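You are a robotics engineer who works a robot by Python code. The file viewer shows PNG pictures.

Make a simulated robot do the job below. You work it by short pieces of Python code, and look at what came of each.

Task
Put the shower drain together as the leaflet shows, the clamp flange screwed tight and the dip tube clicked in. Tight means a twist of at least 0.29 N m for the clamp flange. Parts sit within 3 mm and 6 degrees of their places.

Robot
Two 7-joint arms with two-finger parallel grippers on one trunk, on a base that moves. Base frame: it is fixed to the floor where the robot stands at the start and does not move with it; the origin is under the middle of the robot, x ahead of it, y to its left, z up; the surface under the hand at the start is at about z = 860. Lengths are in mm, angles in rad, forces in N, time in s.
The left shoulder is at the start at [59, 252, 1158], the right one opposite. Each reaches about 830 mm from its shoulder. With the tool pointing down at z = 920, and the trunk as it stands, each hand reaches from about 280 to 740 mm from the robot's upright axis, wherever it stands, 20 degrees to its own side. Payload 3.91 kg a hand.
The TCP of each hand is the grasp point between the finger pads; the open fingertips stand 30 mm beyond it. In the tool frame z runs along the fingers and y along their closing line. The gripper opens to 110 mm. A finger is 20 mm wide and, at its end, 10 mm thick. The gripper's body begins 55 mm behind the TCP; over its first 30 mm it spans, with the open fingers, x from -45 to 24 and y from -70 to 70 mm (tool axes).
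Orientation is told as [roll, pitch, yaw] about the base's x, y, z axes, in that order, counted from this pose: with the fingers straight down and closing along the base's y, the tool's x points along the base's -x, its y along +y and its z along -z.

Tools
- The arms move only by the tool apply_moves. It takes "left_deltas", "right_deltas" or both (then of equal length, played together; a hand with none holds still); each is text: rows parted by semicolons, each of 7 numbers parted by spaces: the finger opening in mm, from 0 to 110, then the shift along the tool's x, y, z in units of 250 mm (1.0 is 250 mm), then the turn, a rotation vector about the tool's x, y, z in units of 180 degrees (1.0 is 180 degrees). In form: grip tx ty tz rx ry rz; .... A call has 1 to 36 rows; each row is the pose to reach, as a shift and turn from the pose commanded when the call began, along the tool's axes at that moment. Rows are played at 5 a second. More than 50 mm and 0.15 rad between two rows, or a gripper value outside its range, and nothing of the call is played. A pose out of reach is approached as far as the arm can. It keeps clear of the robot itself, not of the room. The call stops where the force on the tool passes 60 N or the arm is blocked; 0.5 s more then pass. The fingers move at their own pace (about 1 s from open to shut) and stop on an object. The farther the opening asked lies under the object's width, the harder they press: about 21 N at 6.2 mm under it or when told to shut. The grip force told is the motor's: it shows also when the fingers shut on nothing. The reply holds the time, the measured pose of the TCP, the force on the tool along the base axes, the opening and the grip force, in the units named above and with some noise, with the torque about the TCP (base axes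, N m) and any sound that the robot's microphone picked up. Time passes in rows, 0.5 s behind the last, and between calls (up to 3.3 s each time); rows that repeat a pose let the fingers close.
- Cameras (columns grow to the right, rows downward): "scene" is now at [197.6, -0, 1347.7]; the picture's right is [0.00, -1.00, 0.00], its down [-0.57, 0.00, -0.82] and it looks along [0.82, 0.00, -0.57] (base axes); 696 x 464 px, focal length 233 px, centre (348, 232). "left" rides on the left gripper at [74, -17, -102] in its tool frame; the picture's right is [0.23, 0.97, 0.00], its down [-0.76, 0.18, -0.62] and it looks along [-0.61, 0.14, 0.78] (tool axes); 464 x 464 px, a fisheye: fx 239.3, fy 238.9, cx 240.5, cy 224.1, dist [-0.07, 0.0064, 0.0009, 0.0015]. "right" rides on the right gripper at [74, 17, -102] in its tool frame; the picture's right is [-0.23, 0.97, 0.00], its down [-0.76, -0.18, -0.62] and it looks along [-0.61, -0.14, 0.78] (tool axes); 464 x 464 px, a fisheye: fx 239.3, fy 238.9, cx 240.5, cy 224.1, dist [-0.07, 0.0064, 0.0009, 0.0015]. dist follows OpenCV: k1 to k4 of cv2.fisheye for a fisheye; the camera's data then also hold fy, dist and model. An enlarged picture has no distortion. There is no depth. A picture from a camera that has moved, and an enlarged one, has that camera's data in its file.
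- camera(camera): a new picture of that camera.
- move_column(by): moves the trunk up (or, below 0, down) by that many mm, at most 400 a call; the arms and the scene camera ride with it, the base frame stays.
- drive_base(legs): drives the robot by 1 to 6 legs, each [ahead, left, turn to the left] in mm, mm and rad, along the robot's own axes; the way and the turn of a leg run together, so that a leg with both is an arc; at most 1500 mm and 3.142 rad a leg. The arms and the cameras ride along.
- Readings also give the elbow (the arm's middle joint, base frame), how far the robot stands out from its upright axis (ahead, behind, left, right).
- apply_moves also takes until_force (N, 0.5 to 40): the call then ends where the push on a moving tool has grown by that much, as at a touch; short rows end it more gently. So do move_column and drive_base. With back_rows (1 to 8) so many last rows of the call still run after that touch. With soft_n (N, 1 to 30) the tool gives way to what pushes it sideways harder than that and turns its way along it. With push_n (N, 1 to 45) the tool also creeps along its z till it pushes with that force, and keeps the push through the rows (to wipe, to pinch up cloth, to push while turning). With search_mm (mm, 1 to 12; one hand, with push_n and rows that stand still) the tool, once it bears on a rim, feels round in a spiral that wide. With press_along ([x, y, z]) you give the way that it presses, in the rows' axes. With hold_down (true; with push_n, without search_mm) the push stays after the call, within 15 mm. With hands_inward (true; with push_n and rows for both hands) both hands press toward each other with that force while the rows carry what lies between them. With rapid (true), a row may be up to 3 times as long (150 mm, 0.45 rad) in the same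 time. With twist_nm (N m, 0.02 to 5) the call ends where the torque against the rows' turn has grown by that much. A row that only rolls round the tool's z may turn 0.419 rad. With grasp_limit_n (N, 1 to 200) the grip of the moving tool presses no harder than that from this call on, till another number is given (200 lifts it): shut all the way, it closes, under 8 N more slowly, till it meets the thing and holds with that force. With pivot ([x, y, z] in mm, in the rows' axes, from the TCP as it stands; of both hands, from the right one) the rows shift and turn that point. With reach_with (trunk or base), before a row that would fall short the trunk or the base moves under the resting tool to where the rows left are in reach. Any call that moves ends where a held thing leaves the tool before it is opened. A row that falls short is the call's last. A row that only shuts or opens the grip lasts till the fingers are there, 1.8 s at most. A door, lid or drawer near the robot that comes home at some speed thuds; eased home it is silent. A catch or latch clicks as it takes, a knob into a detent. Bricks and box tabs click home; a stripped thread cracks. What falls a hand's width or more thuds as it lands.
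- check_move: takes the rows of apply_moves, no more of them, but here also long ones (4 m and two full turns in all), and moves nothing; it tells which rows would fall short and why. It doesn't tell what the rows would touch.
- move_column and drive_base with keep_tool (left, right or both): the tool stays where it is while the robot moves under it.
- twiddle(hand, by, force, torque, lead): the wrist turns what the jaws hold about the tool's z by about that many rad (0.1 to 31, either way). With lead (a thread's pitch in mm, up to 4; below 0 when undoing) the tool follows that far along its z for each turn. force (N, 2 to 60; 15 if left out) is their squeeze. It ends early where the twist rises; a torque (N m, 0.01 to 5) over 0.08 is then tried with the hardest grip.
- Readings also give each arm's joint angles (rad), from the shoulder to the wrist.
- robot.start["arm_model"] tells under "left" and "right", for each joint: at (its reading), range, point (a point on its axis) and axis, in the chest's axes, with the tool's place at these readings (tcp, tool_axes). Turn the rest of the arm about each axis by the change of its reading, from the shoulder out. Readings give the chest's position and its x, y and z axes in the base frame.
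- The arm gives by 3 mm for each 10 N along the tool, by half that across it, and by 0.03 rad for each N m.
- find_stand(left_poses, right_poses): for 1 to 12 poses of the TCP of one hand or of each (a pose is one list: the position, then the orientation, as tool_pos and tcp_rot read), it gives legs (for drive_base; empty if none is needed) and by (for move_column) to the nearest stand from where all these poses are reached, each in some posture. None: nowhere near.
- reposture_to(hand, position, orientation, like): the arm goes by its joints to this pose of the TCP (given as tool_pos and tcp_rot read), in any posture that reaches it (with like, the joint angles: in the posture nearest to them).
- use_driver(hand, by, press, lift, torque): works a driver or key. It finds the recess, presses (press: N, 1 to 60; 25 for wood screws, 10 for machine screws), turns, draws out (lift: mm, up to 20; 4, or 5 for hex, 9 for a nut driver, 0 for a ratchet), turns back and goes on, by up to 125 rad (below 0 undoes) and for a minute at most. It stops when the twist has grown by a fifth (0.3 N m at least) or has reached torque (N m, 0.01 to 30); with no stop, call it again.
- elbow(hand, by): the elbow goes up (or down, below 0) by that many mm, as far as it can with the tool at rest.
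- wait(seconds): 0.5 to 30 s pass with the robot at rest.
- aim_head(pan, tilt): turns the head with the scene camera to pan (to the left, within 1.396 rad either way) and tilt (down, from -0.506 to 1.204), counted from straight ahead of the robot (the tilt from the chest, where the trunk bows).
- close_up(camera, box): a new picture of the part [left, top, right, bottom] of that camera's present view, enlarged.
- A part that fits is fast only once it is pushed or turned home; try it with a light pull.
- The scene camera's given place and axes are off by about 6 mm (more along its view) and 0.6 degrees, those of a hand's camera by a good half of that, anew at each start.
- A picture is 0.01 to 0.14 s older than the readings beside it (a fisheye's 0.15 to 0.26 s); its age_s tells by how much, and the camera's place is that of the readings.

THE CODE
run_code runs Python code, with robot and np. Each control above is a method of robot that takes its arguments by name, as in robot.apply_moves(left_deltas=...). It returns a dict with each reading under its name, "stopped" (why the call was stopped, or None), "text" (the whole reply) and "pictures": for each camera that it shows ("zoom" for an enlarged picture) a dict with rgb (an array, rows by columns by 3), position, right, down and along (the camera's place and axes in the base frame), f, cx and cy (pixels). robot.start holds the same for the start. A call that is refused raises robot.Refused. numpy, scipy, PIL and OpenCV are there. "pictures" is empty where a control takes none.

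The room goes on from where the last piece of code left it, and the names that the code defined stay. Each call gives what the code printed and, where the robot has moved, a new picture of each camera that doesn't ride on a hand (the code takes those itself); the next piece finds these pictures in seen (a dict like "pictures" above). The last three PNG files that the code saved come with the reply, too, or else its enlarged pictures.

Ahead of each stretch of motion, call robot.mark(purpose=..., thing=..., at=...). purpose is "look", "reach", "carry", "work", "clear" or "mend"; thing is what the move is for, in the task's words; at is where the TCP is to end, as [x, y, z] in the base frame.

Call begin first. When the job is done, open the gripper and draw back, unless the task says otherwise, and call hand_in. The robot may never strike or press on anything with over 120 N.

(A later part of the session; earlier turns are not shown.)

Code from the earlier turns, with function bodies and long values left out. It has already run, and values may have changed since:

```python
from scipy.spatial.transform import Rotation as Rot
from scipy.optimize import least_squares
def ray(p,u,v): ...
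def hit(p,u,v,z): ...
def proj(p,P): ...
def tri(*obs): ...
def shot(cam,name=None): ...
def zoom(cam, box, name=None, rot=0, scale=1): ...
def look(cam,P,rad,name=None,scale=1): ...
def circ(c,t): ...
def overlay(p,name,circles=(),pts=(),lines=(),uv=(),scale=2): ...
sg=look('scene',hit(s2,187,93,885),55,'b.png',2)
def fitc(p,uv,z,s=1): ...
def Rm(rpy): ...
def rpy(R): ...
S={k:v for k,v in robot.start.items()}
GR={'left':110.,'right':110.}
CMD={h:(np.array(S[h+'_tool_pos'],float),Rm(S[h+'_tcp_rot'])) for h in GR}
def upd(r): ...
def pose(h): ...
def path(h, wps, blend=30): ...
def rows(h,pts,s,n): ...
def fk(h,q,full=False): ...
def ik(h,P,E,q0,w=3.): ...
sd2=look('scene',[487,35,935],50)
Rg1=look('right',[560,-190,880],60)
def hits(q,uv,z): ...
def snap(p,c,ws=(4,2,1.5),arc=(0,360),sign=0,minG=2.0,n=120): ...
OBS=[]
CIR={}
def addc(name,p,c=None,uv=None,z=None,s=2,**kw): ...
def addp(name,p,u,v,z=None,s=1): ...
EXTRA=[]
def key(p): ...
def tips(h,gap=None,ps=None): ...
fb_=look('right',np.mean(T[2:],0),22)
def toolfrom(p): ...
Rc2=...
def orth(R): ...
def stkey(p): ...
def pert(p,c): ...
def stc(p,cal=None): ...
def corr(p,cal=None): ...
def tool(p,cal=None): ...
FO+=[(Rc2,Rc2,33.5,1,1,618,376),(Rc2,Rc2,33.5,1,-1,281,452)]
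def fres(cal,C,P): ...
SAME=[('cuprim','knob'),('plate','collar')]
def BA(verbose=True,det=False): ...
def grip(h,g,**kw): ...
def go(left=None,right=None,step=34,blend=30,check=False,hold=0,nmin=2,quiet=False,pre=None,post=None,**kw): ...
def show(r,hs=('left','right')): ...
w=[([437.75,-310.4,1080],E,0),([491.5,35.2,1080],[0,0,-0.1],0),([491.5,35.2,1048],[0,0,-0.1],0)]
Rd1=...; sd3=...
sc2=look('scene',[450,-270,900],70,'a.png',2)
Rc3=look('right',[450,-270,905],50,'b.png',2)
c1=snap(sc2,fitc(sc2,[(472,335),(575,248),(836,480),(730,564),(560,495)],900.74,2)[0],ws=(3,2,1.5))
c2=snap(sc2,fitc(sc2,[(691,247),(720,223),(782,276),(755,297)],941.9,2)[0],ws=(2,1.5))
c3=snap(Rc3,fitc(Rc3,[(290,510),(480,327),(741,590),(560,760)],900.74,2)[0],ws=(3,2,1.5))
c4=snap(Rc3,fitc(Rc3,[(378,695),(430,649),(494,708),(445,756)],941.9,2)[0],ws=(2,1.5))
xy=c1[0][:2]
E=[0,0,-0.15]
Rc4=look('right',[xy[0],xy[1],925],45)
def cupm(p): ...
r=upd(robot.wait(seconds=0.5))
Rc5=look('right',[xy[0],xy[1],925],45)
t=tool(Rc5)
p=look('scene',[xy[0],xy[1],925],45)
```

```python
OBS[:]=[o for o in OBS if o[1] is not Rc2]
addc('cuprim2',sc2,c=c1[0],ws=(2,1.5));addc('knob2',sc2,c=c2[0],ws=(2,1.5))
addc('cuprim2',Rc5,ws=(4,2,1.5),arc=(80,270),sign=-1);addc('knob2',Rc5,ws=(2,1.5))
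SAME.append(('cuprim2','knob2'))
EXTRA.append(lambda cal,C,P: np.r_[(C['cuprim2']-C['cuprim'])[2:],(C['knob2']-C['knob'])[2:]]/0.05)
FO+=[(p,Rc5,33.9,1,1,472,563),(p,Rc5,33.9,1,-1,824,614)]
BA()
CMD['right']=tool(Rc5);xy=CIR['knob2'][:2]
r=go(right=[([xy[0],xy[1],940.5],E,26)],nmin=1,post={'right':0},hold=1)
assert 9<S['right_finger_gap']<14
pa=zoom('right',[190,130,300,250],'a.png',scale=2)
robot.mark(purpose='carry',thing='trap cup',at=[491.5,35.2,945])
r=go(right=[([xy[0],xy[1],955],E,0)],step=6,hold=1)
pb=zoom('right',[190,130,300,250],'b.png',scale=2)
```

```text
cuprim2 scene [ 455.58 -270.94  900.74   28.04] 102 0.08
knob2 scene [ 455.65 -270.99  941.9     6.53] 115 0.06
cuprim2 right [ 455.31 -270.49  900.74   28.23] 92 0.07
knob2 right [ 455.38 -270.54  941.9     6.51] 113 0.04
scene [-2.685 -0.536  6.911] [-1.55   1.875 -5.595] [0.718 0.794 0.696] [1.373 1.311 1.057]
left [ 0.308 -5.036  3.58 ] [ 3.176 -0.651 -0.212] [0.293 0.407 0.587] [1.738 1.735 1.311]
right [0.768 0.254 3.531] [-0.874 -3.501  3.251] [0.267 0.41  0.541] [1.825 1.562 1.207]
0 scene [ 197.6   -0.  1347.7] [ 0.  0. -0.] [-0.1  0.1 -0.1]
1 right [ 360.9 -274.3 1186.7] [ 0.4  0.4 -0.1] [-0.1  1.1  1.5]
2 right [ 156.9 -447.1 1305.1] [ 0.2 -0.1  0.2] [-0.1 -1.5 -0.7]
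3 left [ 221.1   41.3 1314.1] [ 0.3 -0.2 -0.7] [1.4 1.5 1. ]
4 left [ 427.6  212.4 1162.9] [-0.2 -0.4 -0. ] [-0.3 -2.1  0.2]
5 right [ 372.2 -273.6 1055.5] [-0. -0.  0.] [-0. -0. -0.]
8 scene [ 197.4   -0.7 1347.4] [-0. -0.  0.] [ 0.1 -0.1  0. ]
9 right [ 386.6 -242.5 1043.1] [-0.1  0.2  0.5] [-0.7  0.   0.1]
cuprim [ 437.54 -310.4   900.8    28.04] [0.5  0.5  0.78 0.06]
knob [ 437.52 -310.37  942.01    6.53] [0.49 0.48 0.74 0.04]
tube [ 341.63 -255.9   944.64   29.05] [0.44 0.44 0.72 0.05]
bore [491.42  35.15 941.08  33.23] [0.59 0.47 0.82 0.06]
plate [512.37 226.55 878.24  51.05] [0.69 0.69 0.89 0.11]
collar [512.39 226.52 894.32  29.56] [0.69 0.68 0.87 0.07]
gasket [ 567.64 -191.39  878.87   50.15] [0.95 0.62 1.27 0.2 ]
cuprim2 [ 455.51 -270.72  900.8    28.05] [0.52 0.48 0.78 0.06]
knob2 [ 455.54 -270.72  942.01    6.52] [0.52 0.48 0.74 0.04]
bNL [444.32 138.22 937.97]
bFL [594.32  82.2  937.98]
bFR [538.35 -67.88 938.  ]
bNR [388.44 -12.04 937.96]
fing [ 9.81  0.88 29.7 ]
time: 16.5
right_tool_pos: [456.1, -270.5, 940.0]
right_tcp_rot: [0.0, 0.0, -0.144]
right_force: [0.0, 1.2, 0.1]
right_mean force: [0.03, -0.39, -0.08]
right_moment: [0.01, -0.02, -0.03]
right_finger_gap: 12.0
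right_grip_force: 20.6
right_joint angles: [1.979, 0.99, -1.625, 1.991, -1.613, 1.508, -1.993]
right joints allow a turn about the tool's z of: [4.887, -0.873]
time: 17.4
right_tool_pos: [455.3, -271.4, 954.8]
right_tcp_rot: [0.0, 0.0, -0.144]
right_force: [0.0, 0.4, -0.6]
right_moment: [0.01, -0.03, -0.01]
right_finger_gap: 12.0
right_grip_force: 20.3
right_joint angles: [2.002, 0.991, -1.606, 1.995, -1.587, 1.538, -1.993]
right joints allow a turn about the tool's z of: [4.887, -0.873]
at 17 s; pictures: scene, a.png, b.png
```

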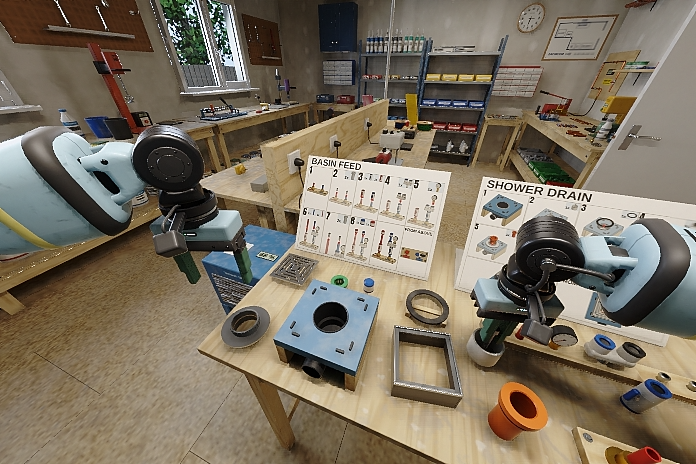

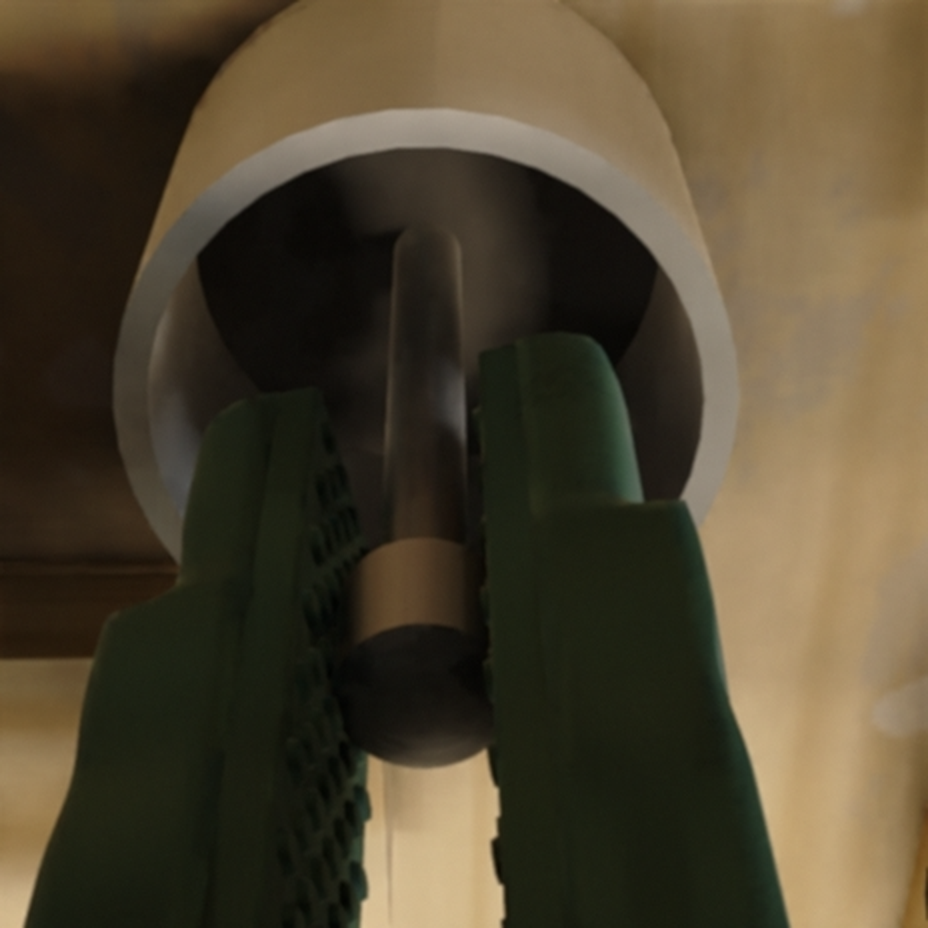

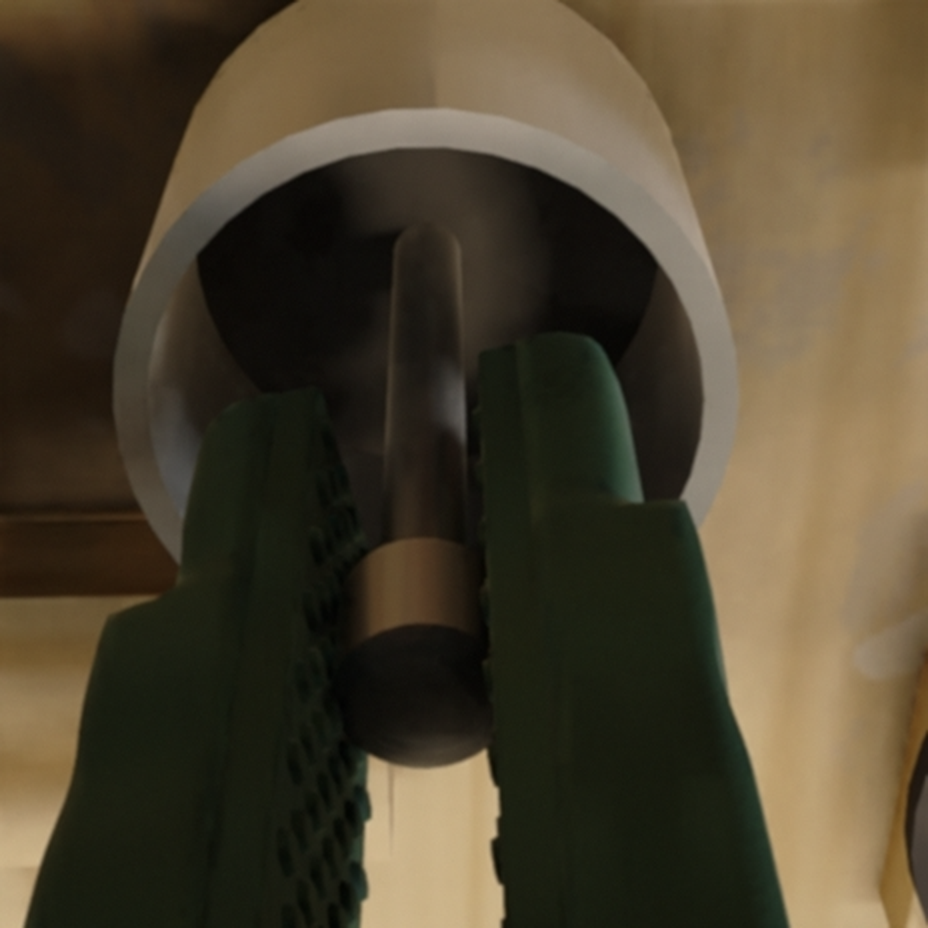

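```python
D=CIR['bore'][:2].copy()
w=[([xy[0],xy[1],1050],E,0),([D[0],D[1],1050],[0,0,-0.1],0),([D[0],D[1],1030],[0,0,-0.1],0)]
r=go(right=w,blend=45,step=24,hold=1)
Rd1=look('right',[D[0],D[1],955],50);Ld2=look('left',[D[0],D[1],965],42);sd3=look('scene',[D[0],D[1],965],55)
t=tool(Rd1);print(t[0],rpy(t[1]))
cs=[CIR['bore'],np.r_[t[0]+t[1]@[0,0,39.5],28],np.r_[t[0]+t[1]@[0,0,81],28]]
overlay(Rd1,'a.png',cs);overlay(Ld2,'b.png',cs);overlay(sd3,'c.png',cs)
```

```text
time: 21.3
right_tool_pos: [491.3, 36.2, 1029.3]
right_tcp_rot: [0.001, 0.0, -0.1]
right_force: [0.0, -0.3, -0.9]
right_moment: [0.01, 0.01, -0.03]
right_finger_gap: 12.0
right_grip_force: 21.4
right_joint angles: [2.128, 0.101, -1.546, 1.431, -1.452, 1.623, -1.707]
right joints allow a turn about the tool's z of: [5.061, -1.222]
[ 489.066   36.372 1028.812] [ 0.002  0.001 -0.101]
at 21 s; pictures: scene, a.png, b.png, c.png
```

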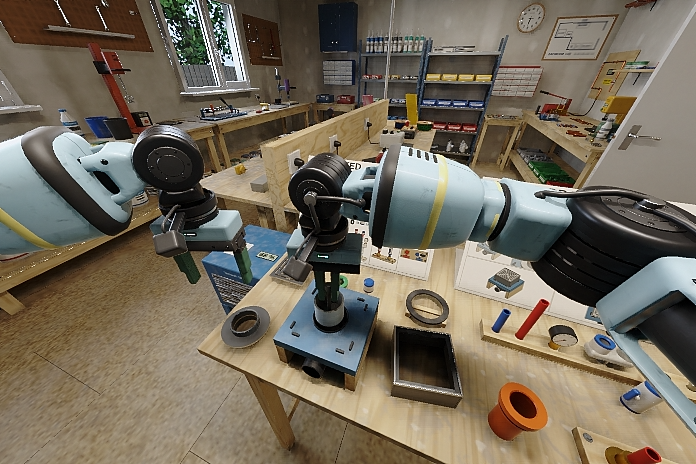

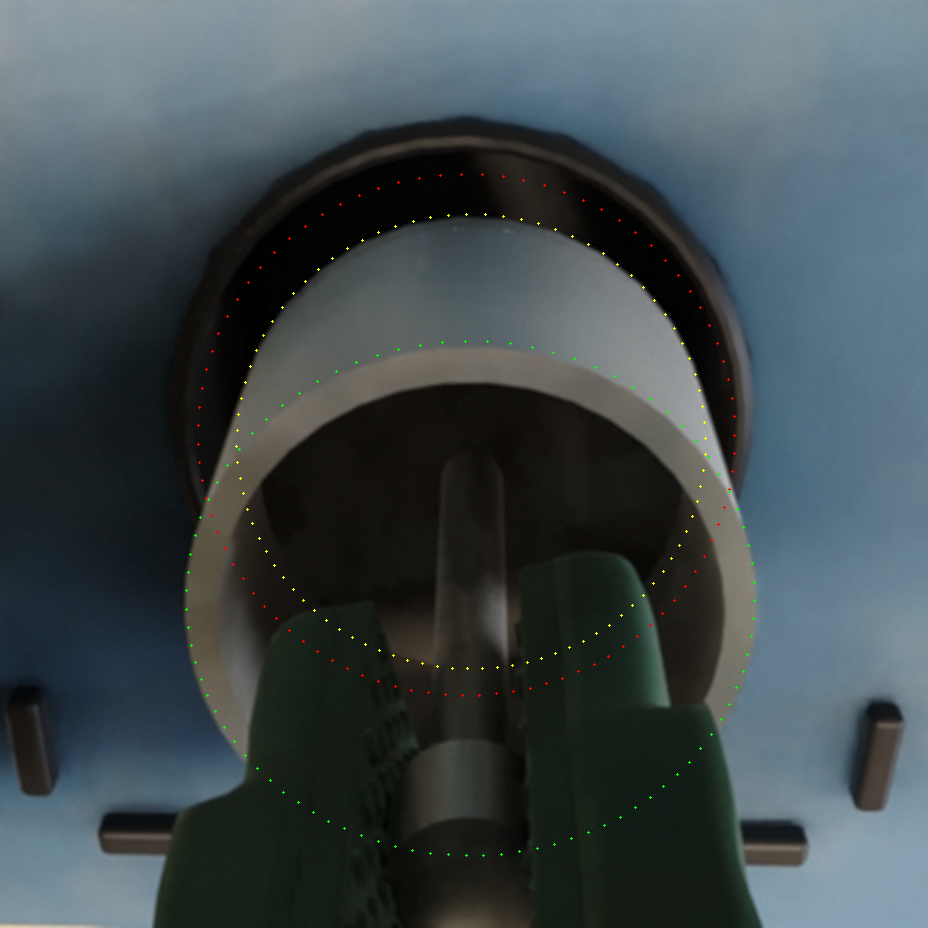

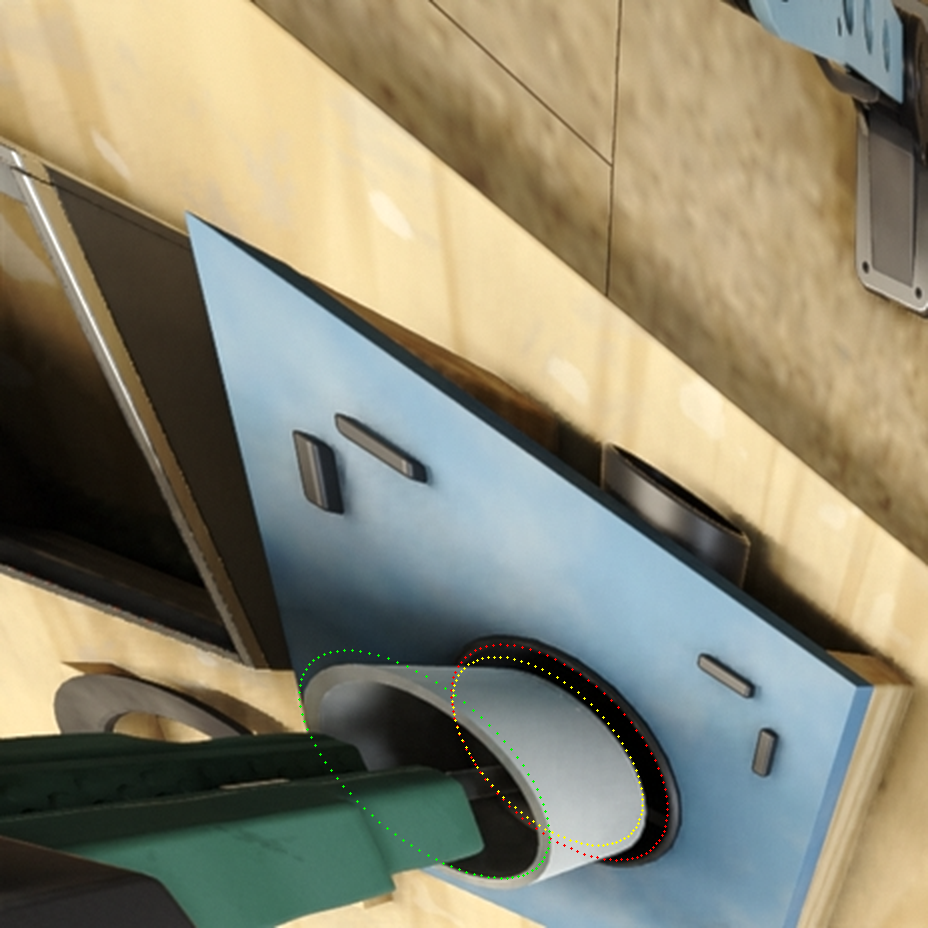

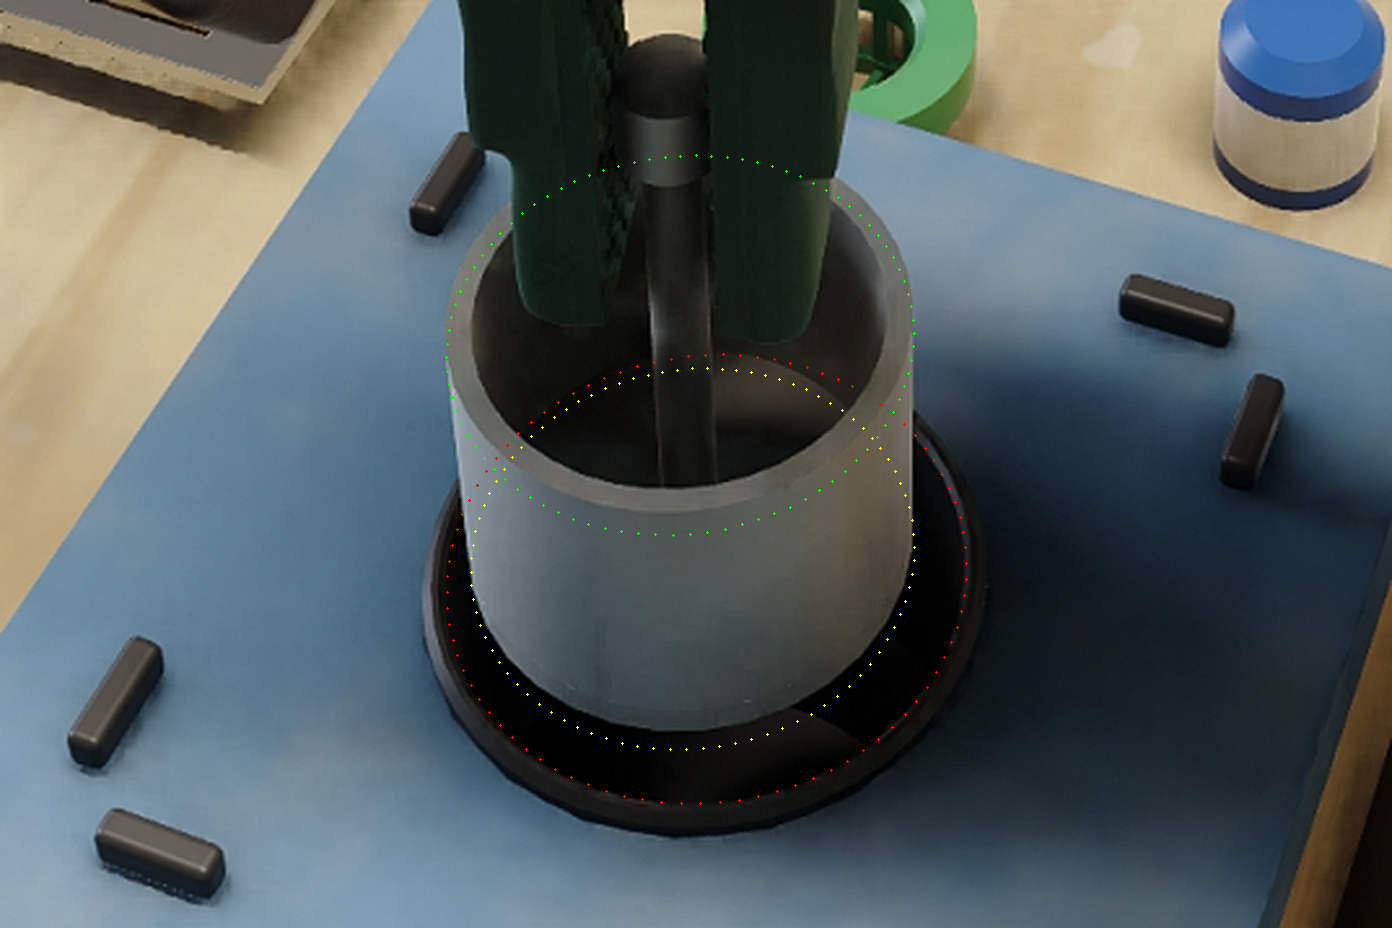

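```python
def fit3(obs,c0,r=None):
    def f(c):
        res=[]
        for p,uv in obs:
            X=hits(corr(p),uv,c[2]);res.append((np.hypot(X[:,0]-c[0],X[:,1]-c[1])-c[3])/np.sqrt(len(uv)))
        if r: res.append([(c[3]-r)*3])
        return np.concatenate(res)
    o=least_squares(f,c0);return o.x,round(float(np.sqrt(2*o.cost/len(obs))),2)
a=snap(sd3,fitc(sd3,[(446,330),(500,447),(665,512),(840,450),(914,310)],990,2)[0],ws=(2,1.5),arc=(70,290))
b=snap(Ld2,fitc(Ld2,[(302,705),(350,664),(470,722),(550,845),(505,888)],990,2)[0],ws=(2,1.5),arc=(60,270))
print(a[0],a[2],b[0],b[2]);print('rim',fit3([(sd3,a[1]),(Ld2,b[1])],a[0],28.04))
a2=snap(sd3,fitc(sd3,[(480,620),(560,705),(680,731),(820,690),(905,590)],949,2)[0],ws=(2,1.5),arc=(115,255));print('bottom',a2[0])
print('bore',snap(sd3,CIR['bore'],ws=(2,1.5),sign=1,arc=(75,295))[0],snap(Ld2,CIR['bore'],ws=(2,1.5),sign=1,arc=(60,230))[0])
print('right cam',snap(Rd1,CIR['bore']+[-2.8,0,0,0],ws=(3,1.5),sign=1,arc=(75,295))[0],snap(Rd1,cs[2],ws=(3,1.5),arc=(100,230))[0])
```

```text
[491.782  36.782 990.     28.141] 0.07 [492.1    36.035 990.     28.067] 0.08
rim (array([491.657,  36.624, 990.473,  28.038]), 0.25)
bottom [490.877  36.847 949.     28.095]
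bore [491.31   35.449 941.08   33.219] [492.152  35.728 941.08   33.611]
right cam [488.714  35.742 941.08   33.337] [489.571  36.518 947.812  28.205]
at 21 s; pictures: none, as the robot has not moved
```

```python
def steps(h,ds,g=None,rots=None,quiet=False,**kw):
    # ds: shifts from the commanded pose, base axes; rots: base-axes rotation vectors
    p0,Ra=CMD[h];out=[]
    gs=g if isinstance(g,(list,tuple,np.ndarray)) else [GR[h] if g is None else g]*len(ds)
    for i,d in enumerate(ds):
        rv=Ra.T@np.array(rots[i],float)/np.pi if rots is not None else np.zeros(3)
        out.append('%.2f '%gs[i]+' '.join('%.5f'%q for q in np.r_[Ra.T@np.array(d,float)/250,rv]))
    r=upd(robot.apply_moves(**{h+'_deltas':'; '.join(out)},**kw));GR[h]=gs[-1]
    if r['stopped'] or any(k in kw for k in ('push_n','soft_n','pivot')): CMD[h]=pose(h)
    else: CMD[h]=(p0+np.array(ds[-1],float),(Rot.from_rotvec(rots[-1]).as_matrix() if rots is not None else np.eye(3))@Ra)
    if not quiet: show(r,(h,))
    return r
zs=[5,10,15,20,25,30,35,40,45,50,54,57,60,63,67,71,74,76.5,78.5,80,81.5,83,84.5,86]
r=steps('right',[[0,-1.2*min(1,z/15),-z] for z in zs],until_force=3)
p=look('scene',[D[0],D[1],935],50);overlay(p,'a.png',[CIR['bore'],[D[0],D[1],S['right_tool_pos'][2]-39,28]])
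```

```text
time: 26.4
right_tool_pos: [491.1, 34.9, 951.3]
right_tcp_rot: [0.001, 0.002, -0.102]
right_force: [0.7, 0.3, -0.2]
right_moment: [0.01, -0.02, 0.02]
right_finger_gap: 12.0
right_grip_force: 20.7
right_joint angles: [2.021, 0.108, -1.644, 1.454, -1.545, 1.501, -1.696]
right joints allow a turn about the tool's z of: [4.712, -1.222]
stopped in row 23 (right hand): the force on the tool changed by as much as was asked; the commanded pose now lies on the row's line, as far along as the tool got
at 26 s; pictures: scene, a.png
```

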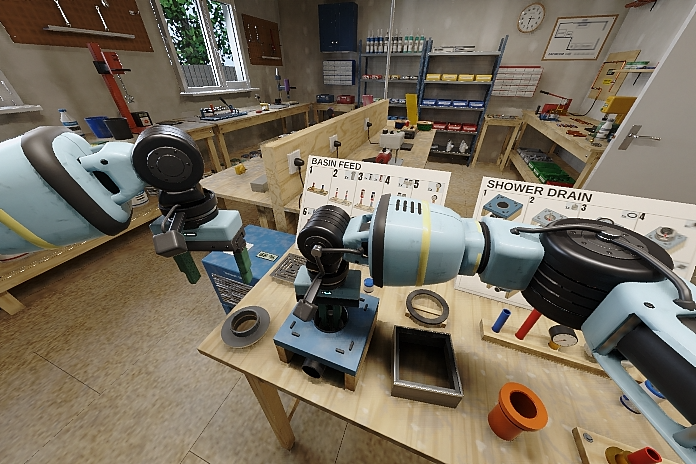

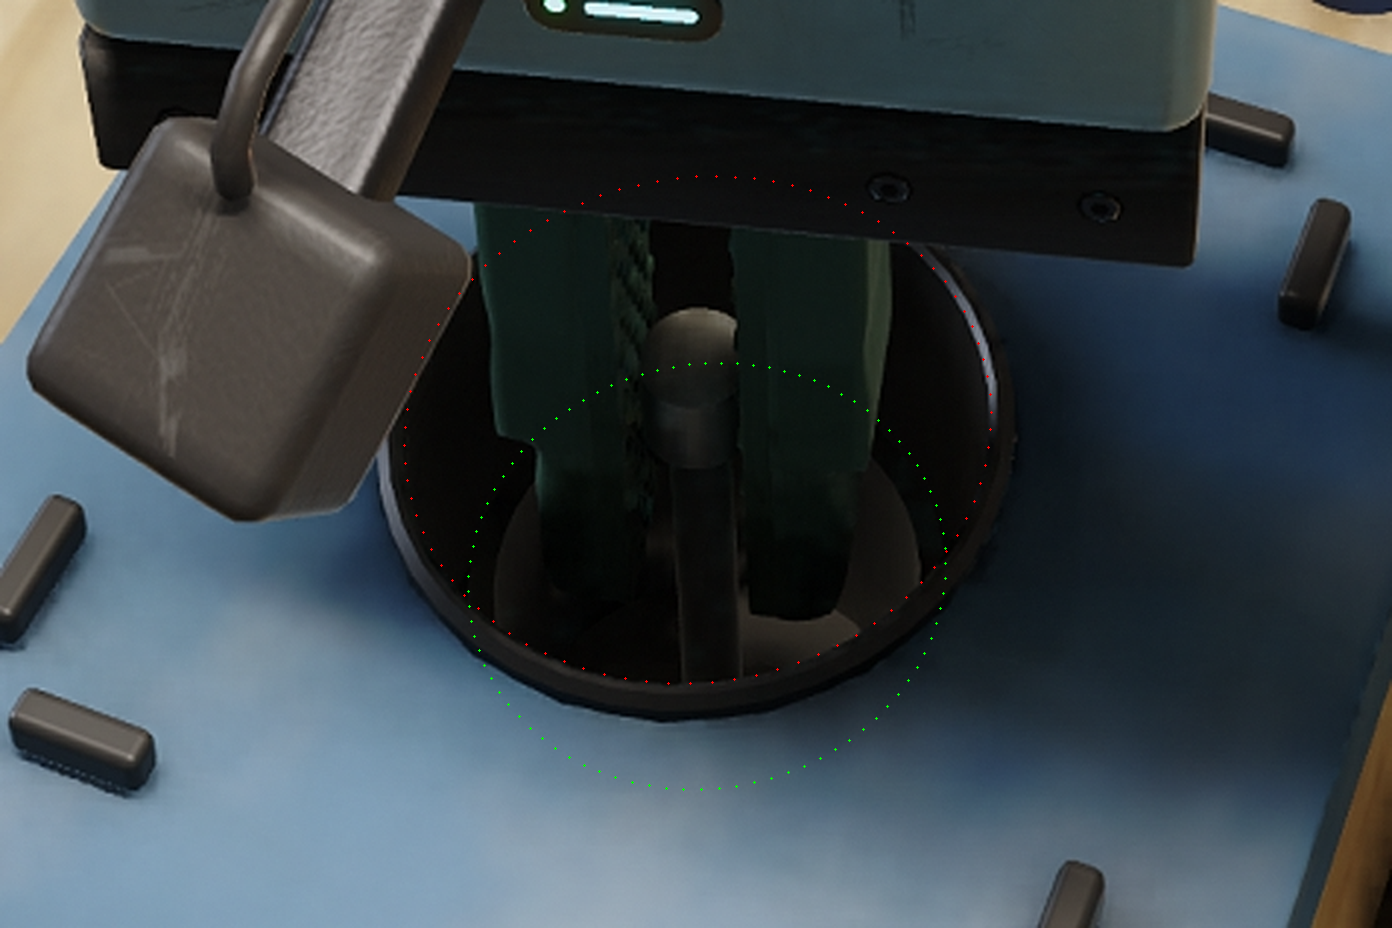

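```python
q=corr(sg);G=CIR['gasket']
print('rail corners',tri((q,1050/2,808/2),(corr(fb_),470/2,152/2)),tri((q,1019/2,881/2),(corr(fb_),434/2,112/2)))
zr=875
P=[hit(q,u/2,v/2,zr) for u,v in [(258,572),(343,161),(1050,808),(1064,355)]]
a=np.arctan2(*(P[1]-P[0]+P[3]-P[2])[[1,0]]);print('stand yaw',a)
Rz=Rot.from_euler('z',-a).as_matrix()
for x in P: print(Rz@(x-G[:3]))
print('top near',snap(sg,G,ws=(1.5,1),arc=(100,230))[0])
for z in (876,875,874): print('bottom near',snap(sg,[G[0],G[1],z,G[3]],ws=(4,2,1),arc=(120,200),sign=1)[0])
print('inner',snap(sg,[G[0],G[1],G[2],36.6],ws=(3,1.5),arc=(100,230),sign=-1)[0])
print('lip outer',snap(sd2,[D[0],D[1],940,35.7],ws=(3,1.5),arc=(-100,100),sign=1)[0],snap(sd2,[D[0],D[1],938,35.7],ws=(3,1.5),arc=(100,260),sign=1)[0])
overlay(Rg1,'a.png',[G])
```

```text
rail corners (array([ 518.888, -222.197,  873.29 ]), [0.1, 0.1]) (array([ 519.035, -222.097,  858.725]), [0.0, 0.0])
stand yaw -0.35902685701883064
[-36.559  46.082  -3.87 ]
[32.775 45.973 -3.87 ]
[-36.112 -45.587  -3.87 ]
[ 33.441 -45.478  -3.87 ]
top near [ 567.843 -191.498  878.87    50.169]
bottom near [ 569.693 -192.479  876.      50.908]
bottom near [ 567.318 -191.156  875.      50.436]
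bottom near [ 568.096 -191.571  874.      50.546]
inner [ 566.891 -191.03   878.87    36.694]
lip outer [491.737  35.17  940.     36.224] [492.336  35.218 938.     36.354]
at 26 s; pictures: a.png
```

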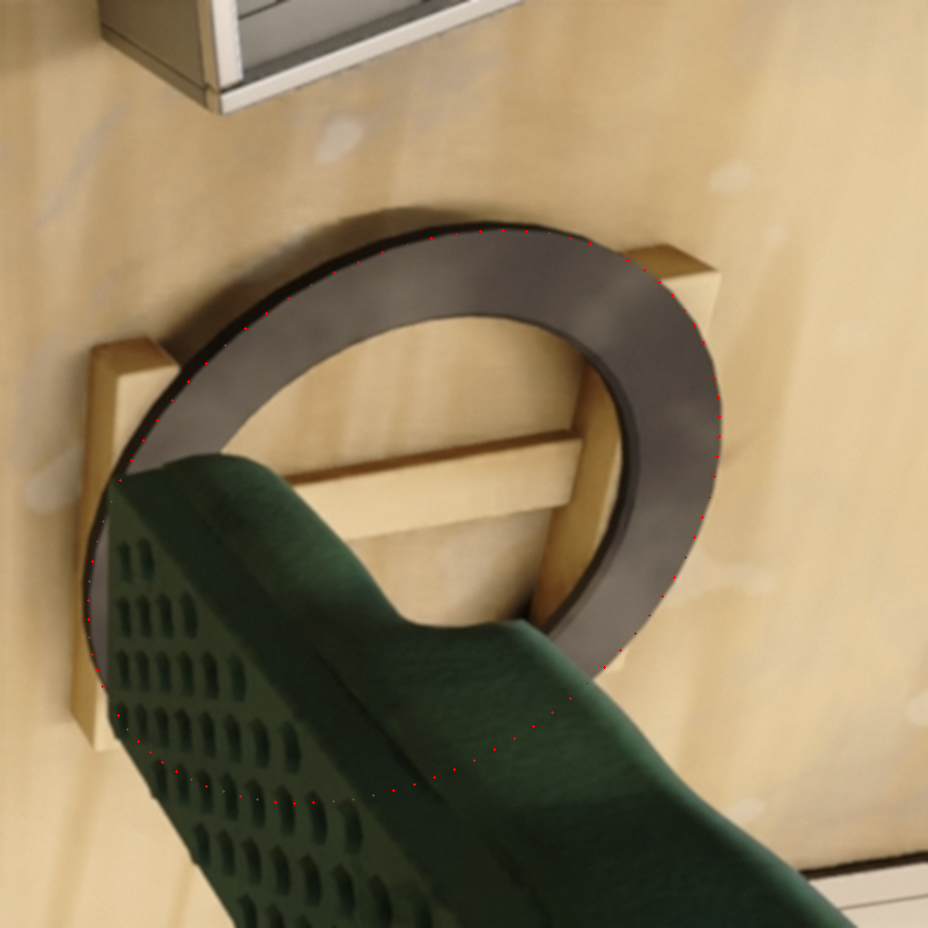

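```python
P0=CMD['right'][0].copy();E0=rpy(CMD['right'][1]);YB=-0.357
robot.mark(purpose='clear',thing='trap cup',at=[P0[0],P0[1],1000])
r=grip('right',22)
robot.mark(purpose='reach',thing='gasket',at=[568.5,-191.5,903.5])
w=[([P0[0],P0[1],1015],E0,24),([568.5,-191.5,1000],[0,0,YB],110),([568.5,-191.5,920],[0,0,YB],110)]
r=go(right=w,blend=32,step=28,hold=1)
Rg2=look('right',[567.6,-191.4,885],62);sg2=look('scene',[567.6,-191.4,885],62);t=tool(Rg2);print(t[0],rpy(t[1]))
overlay(Rg2,'a.png',[G],pts=tips('right',ps=t));overlay(sg2,'b.png',[G],pts=tips('right',ps=t))
sd4=look('scene',[D[0],D[1],935],50);overlay(sd4,'c.png',[CIR['bore'],[D[0],D[1],911,28],[D[0],D[1],952.3,6.5]])
```

```text
time: 30.0
right_tool_pos: [569.5, -191.0, 919.0]
right_tcp_rot: [-0.003, -0.002, -0.353]
right_force: [0.2, -0.5, 1.1]
right_moment: [-0.01, 0.0, -0.02]
right_finger_gap: 109.3
right_grip_force: 0.0
right_joint angles: [1.965, 0.579, -1.656, 1.464, -1.595, 1.463, -1.902]
right joints allow a turn about the tool's z of: [4.887, -1.047]
[ 567.652 -191.929  919.141] [-0.004 -0.002 -0.351]
at 30 s; pictures: scene, a.png, b.png, c.png
```

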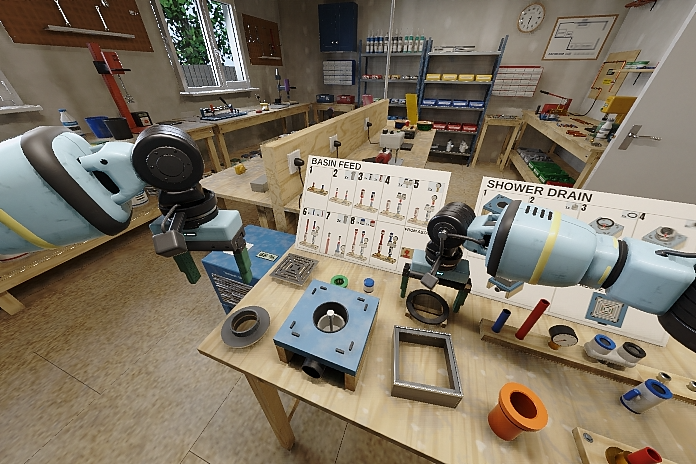

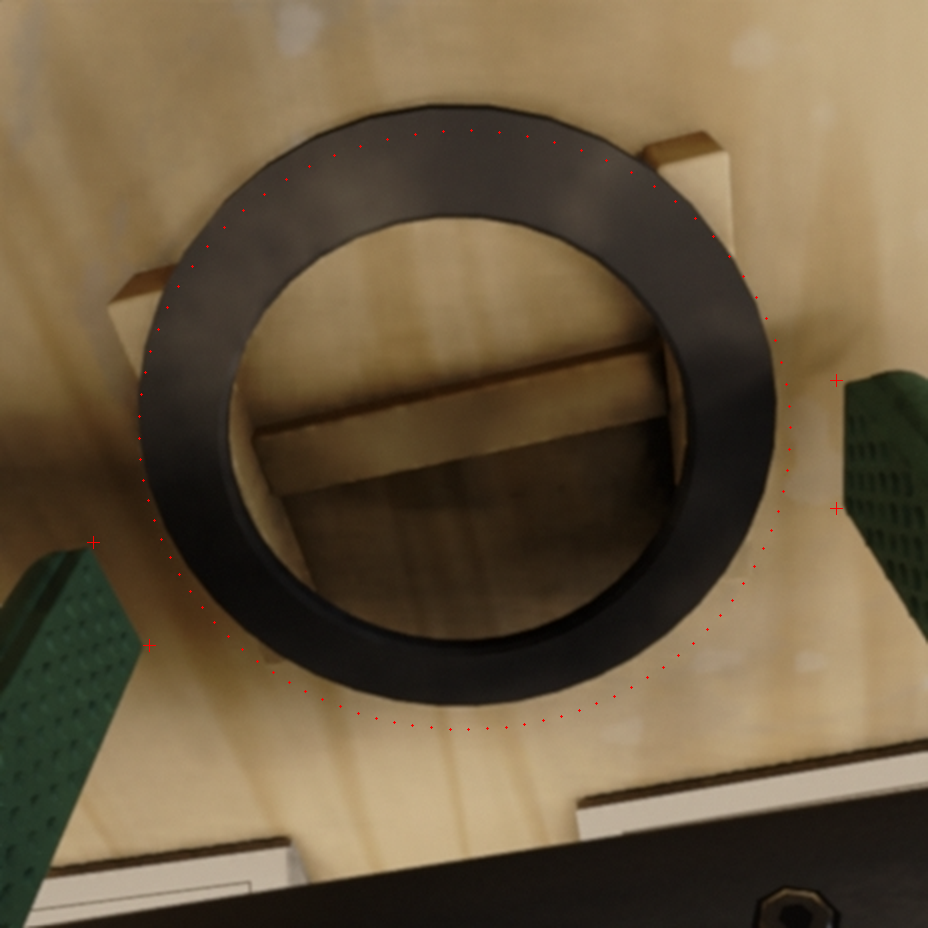

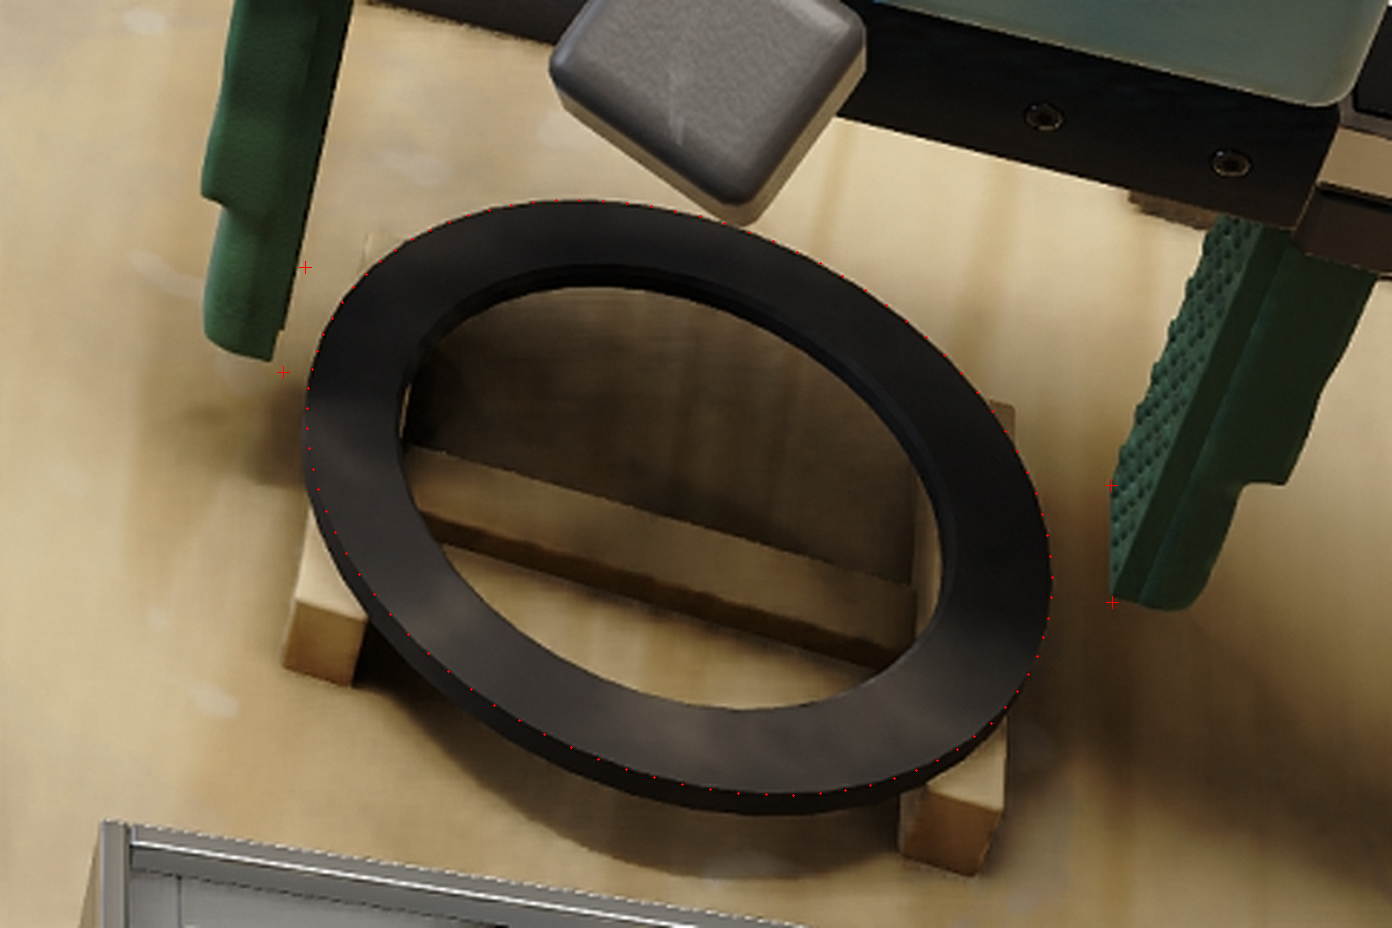

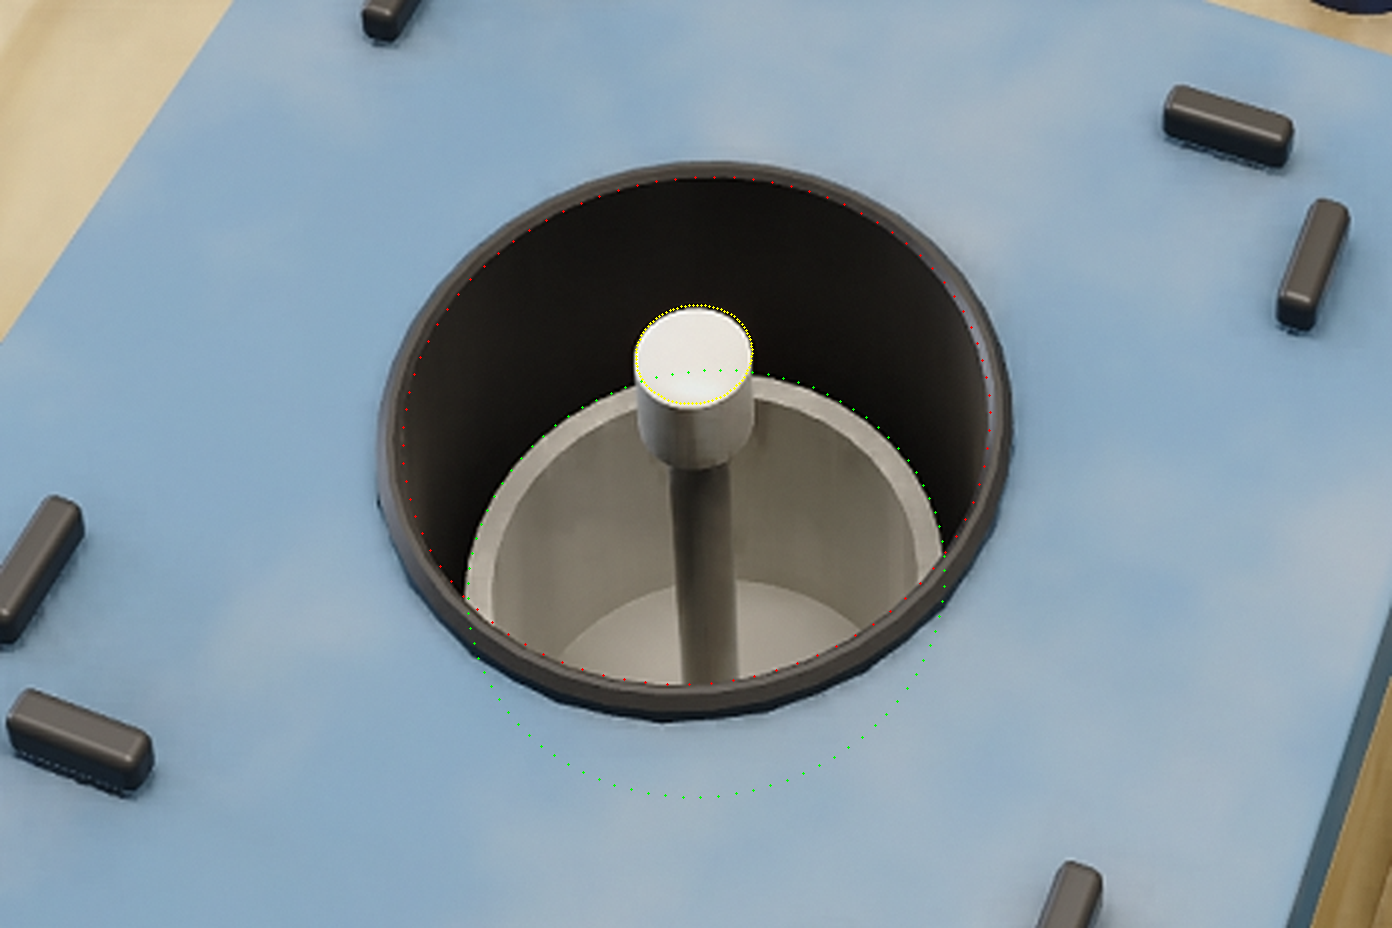

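```python
r=upd(robot.wait(seconds=0.5));print(pose('right')[0])
Rg2=look('right',[567.6,-191.4,885],62);t=tool(Rg2);print(t[0],rpy(t[1]))
a=snap(Rg2,G,ws=(10,4,1.5),arc=(-140,100),sign=1);print(a[0],a[2])
c,e=fit3([(Rg2,a[1])],a[0],50.1);print(c,e,'in tool',t[1].T@(c[:3]-t[0]))
overlay(Rg2,'a.png',[G,c],pts=tips('right',ps=t))
```

```text
[ 569.4 -191.   919. ]
[ 567.649 -191.895  919.087] [-0.003 -0.003 -0.351]
[ 566.372 -191.837  878.87    50.65 ] 0.06
[ 565.718 -191.39   880.387   50.1  ] 0.06 in tool [ 2.11  -0.076 38.694]
at 30 s; pictures: scene, a.png
```

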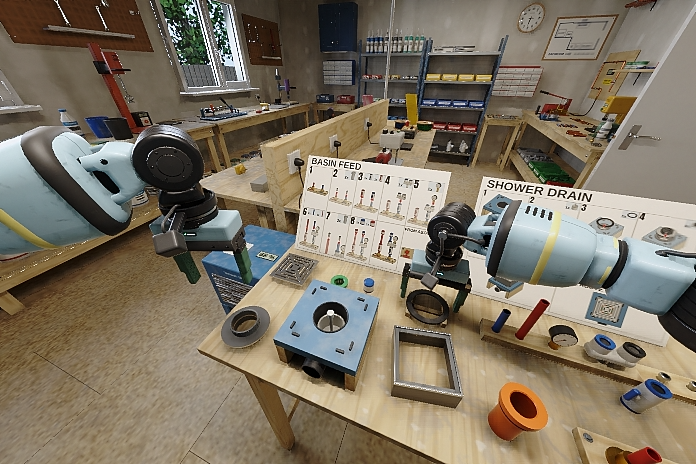

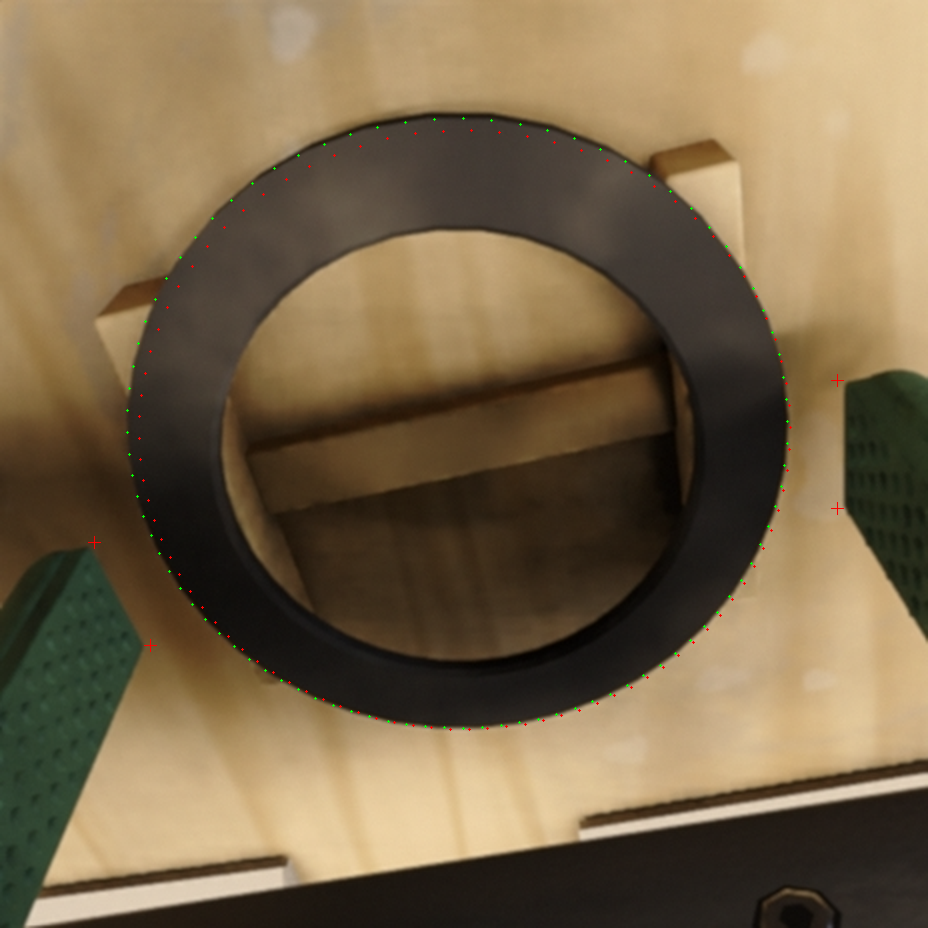

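```python
d=t[1]@np.array([2.1,-0.1,13.9])
r=steps('right',[d*0.4,d*0.8,d,d],g=[110,110,110,90])
Rg3=look('right',[567.6,-191.4,885],62);t=tool(Rg3)
a=snap(Rg3,c,ws=(10,4,1.5),arc=(-80,40),sign=1);a2=snap(Rg3,np.r_[c[:3],36.7],ws=(10,4,1.5),arc=(100,230),sign=-1);print(a[0],a[2],a2[0])
sg3=look('scene',[567.6,-191.4,885],62)
overlay(Rg3,'a.png',[c],pts=tips('right',ps=t));overlay(sg3,'b.png',[G],pts=tips('right',ps=t))
```

```text
time: 31.8
right_tool_pos: [567.2, -192.4, 905.8]
right_tcp_rot: [-0.001, -0.004, -0.351]
right_force: [0.0, -0.2, 0.4]
right_moment: [0.02, -0.01, 0.01]
right_finger_gap: 99.0
right_grip_force: 18.3
right_joint angles: [1.944, 0.581, -1.663, 1.47, -1.611, 1.44, -1.899]
right joints allow a turn about the tool's z of: [4.887, -1.047]
[ 565.857 -192.287  880.387   50.281] 0.06 [ 564.765 -191.578  880.387   36.147]
at 32 s; pictures: scene, a.png, b.png
```

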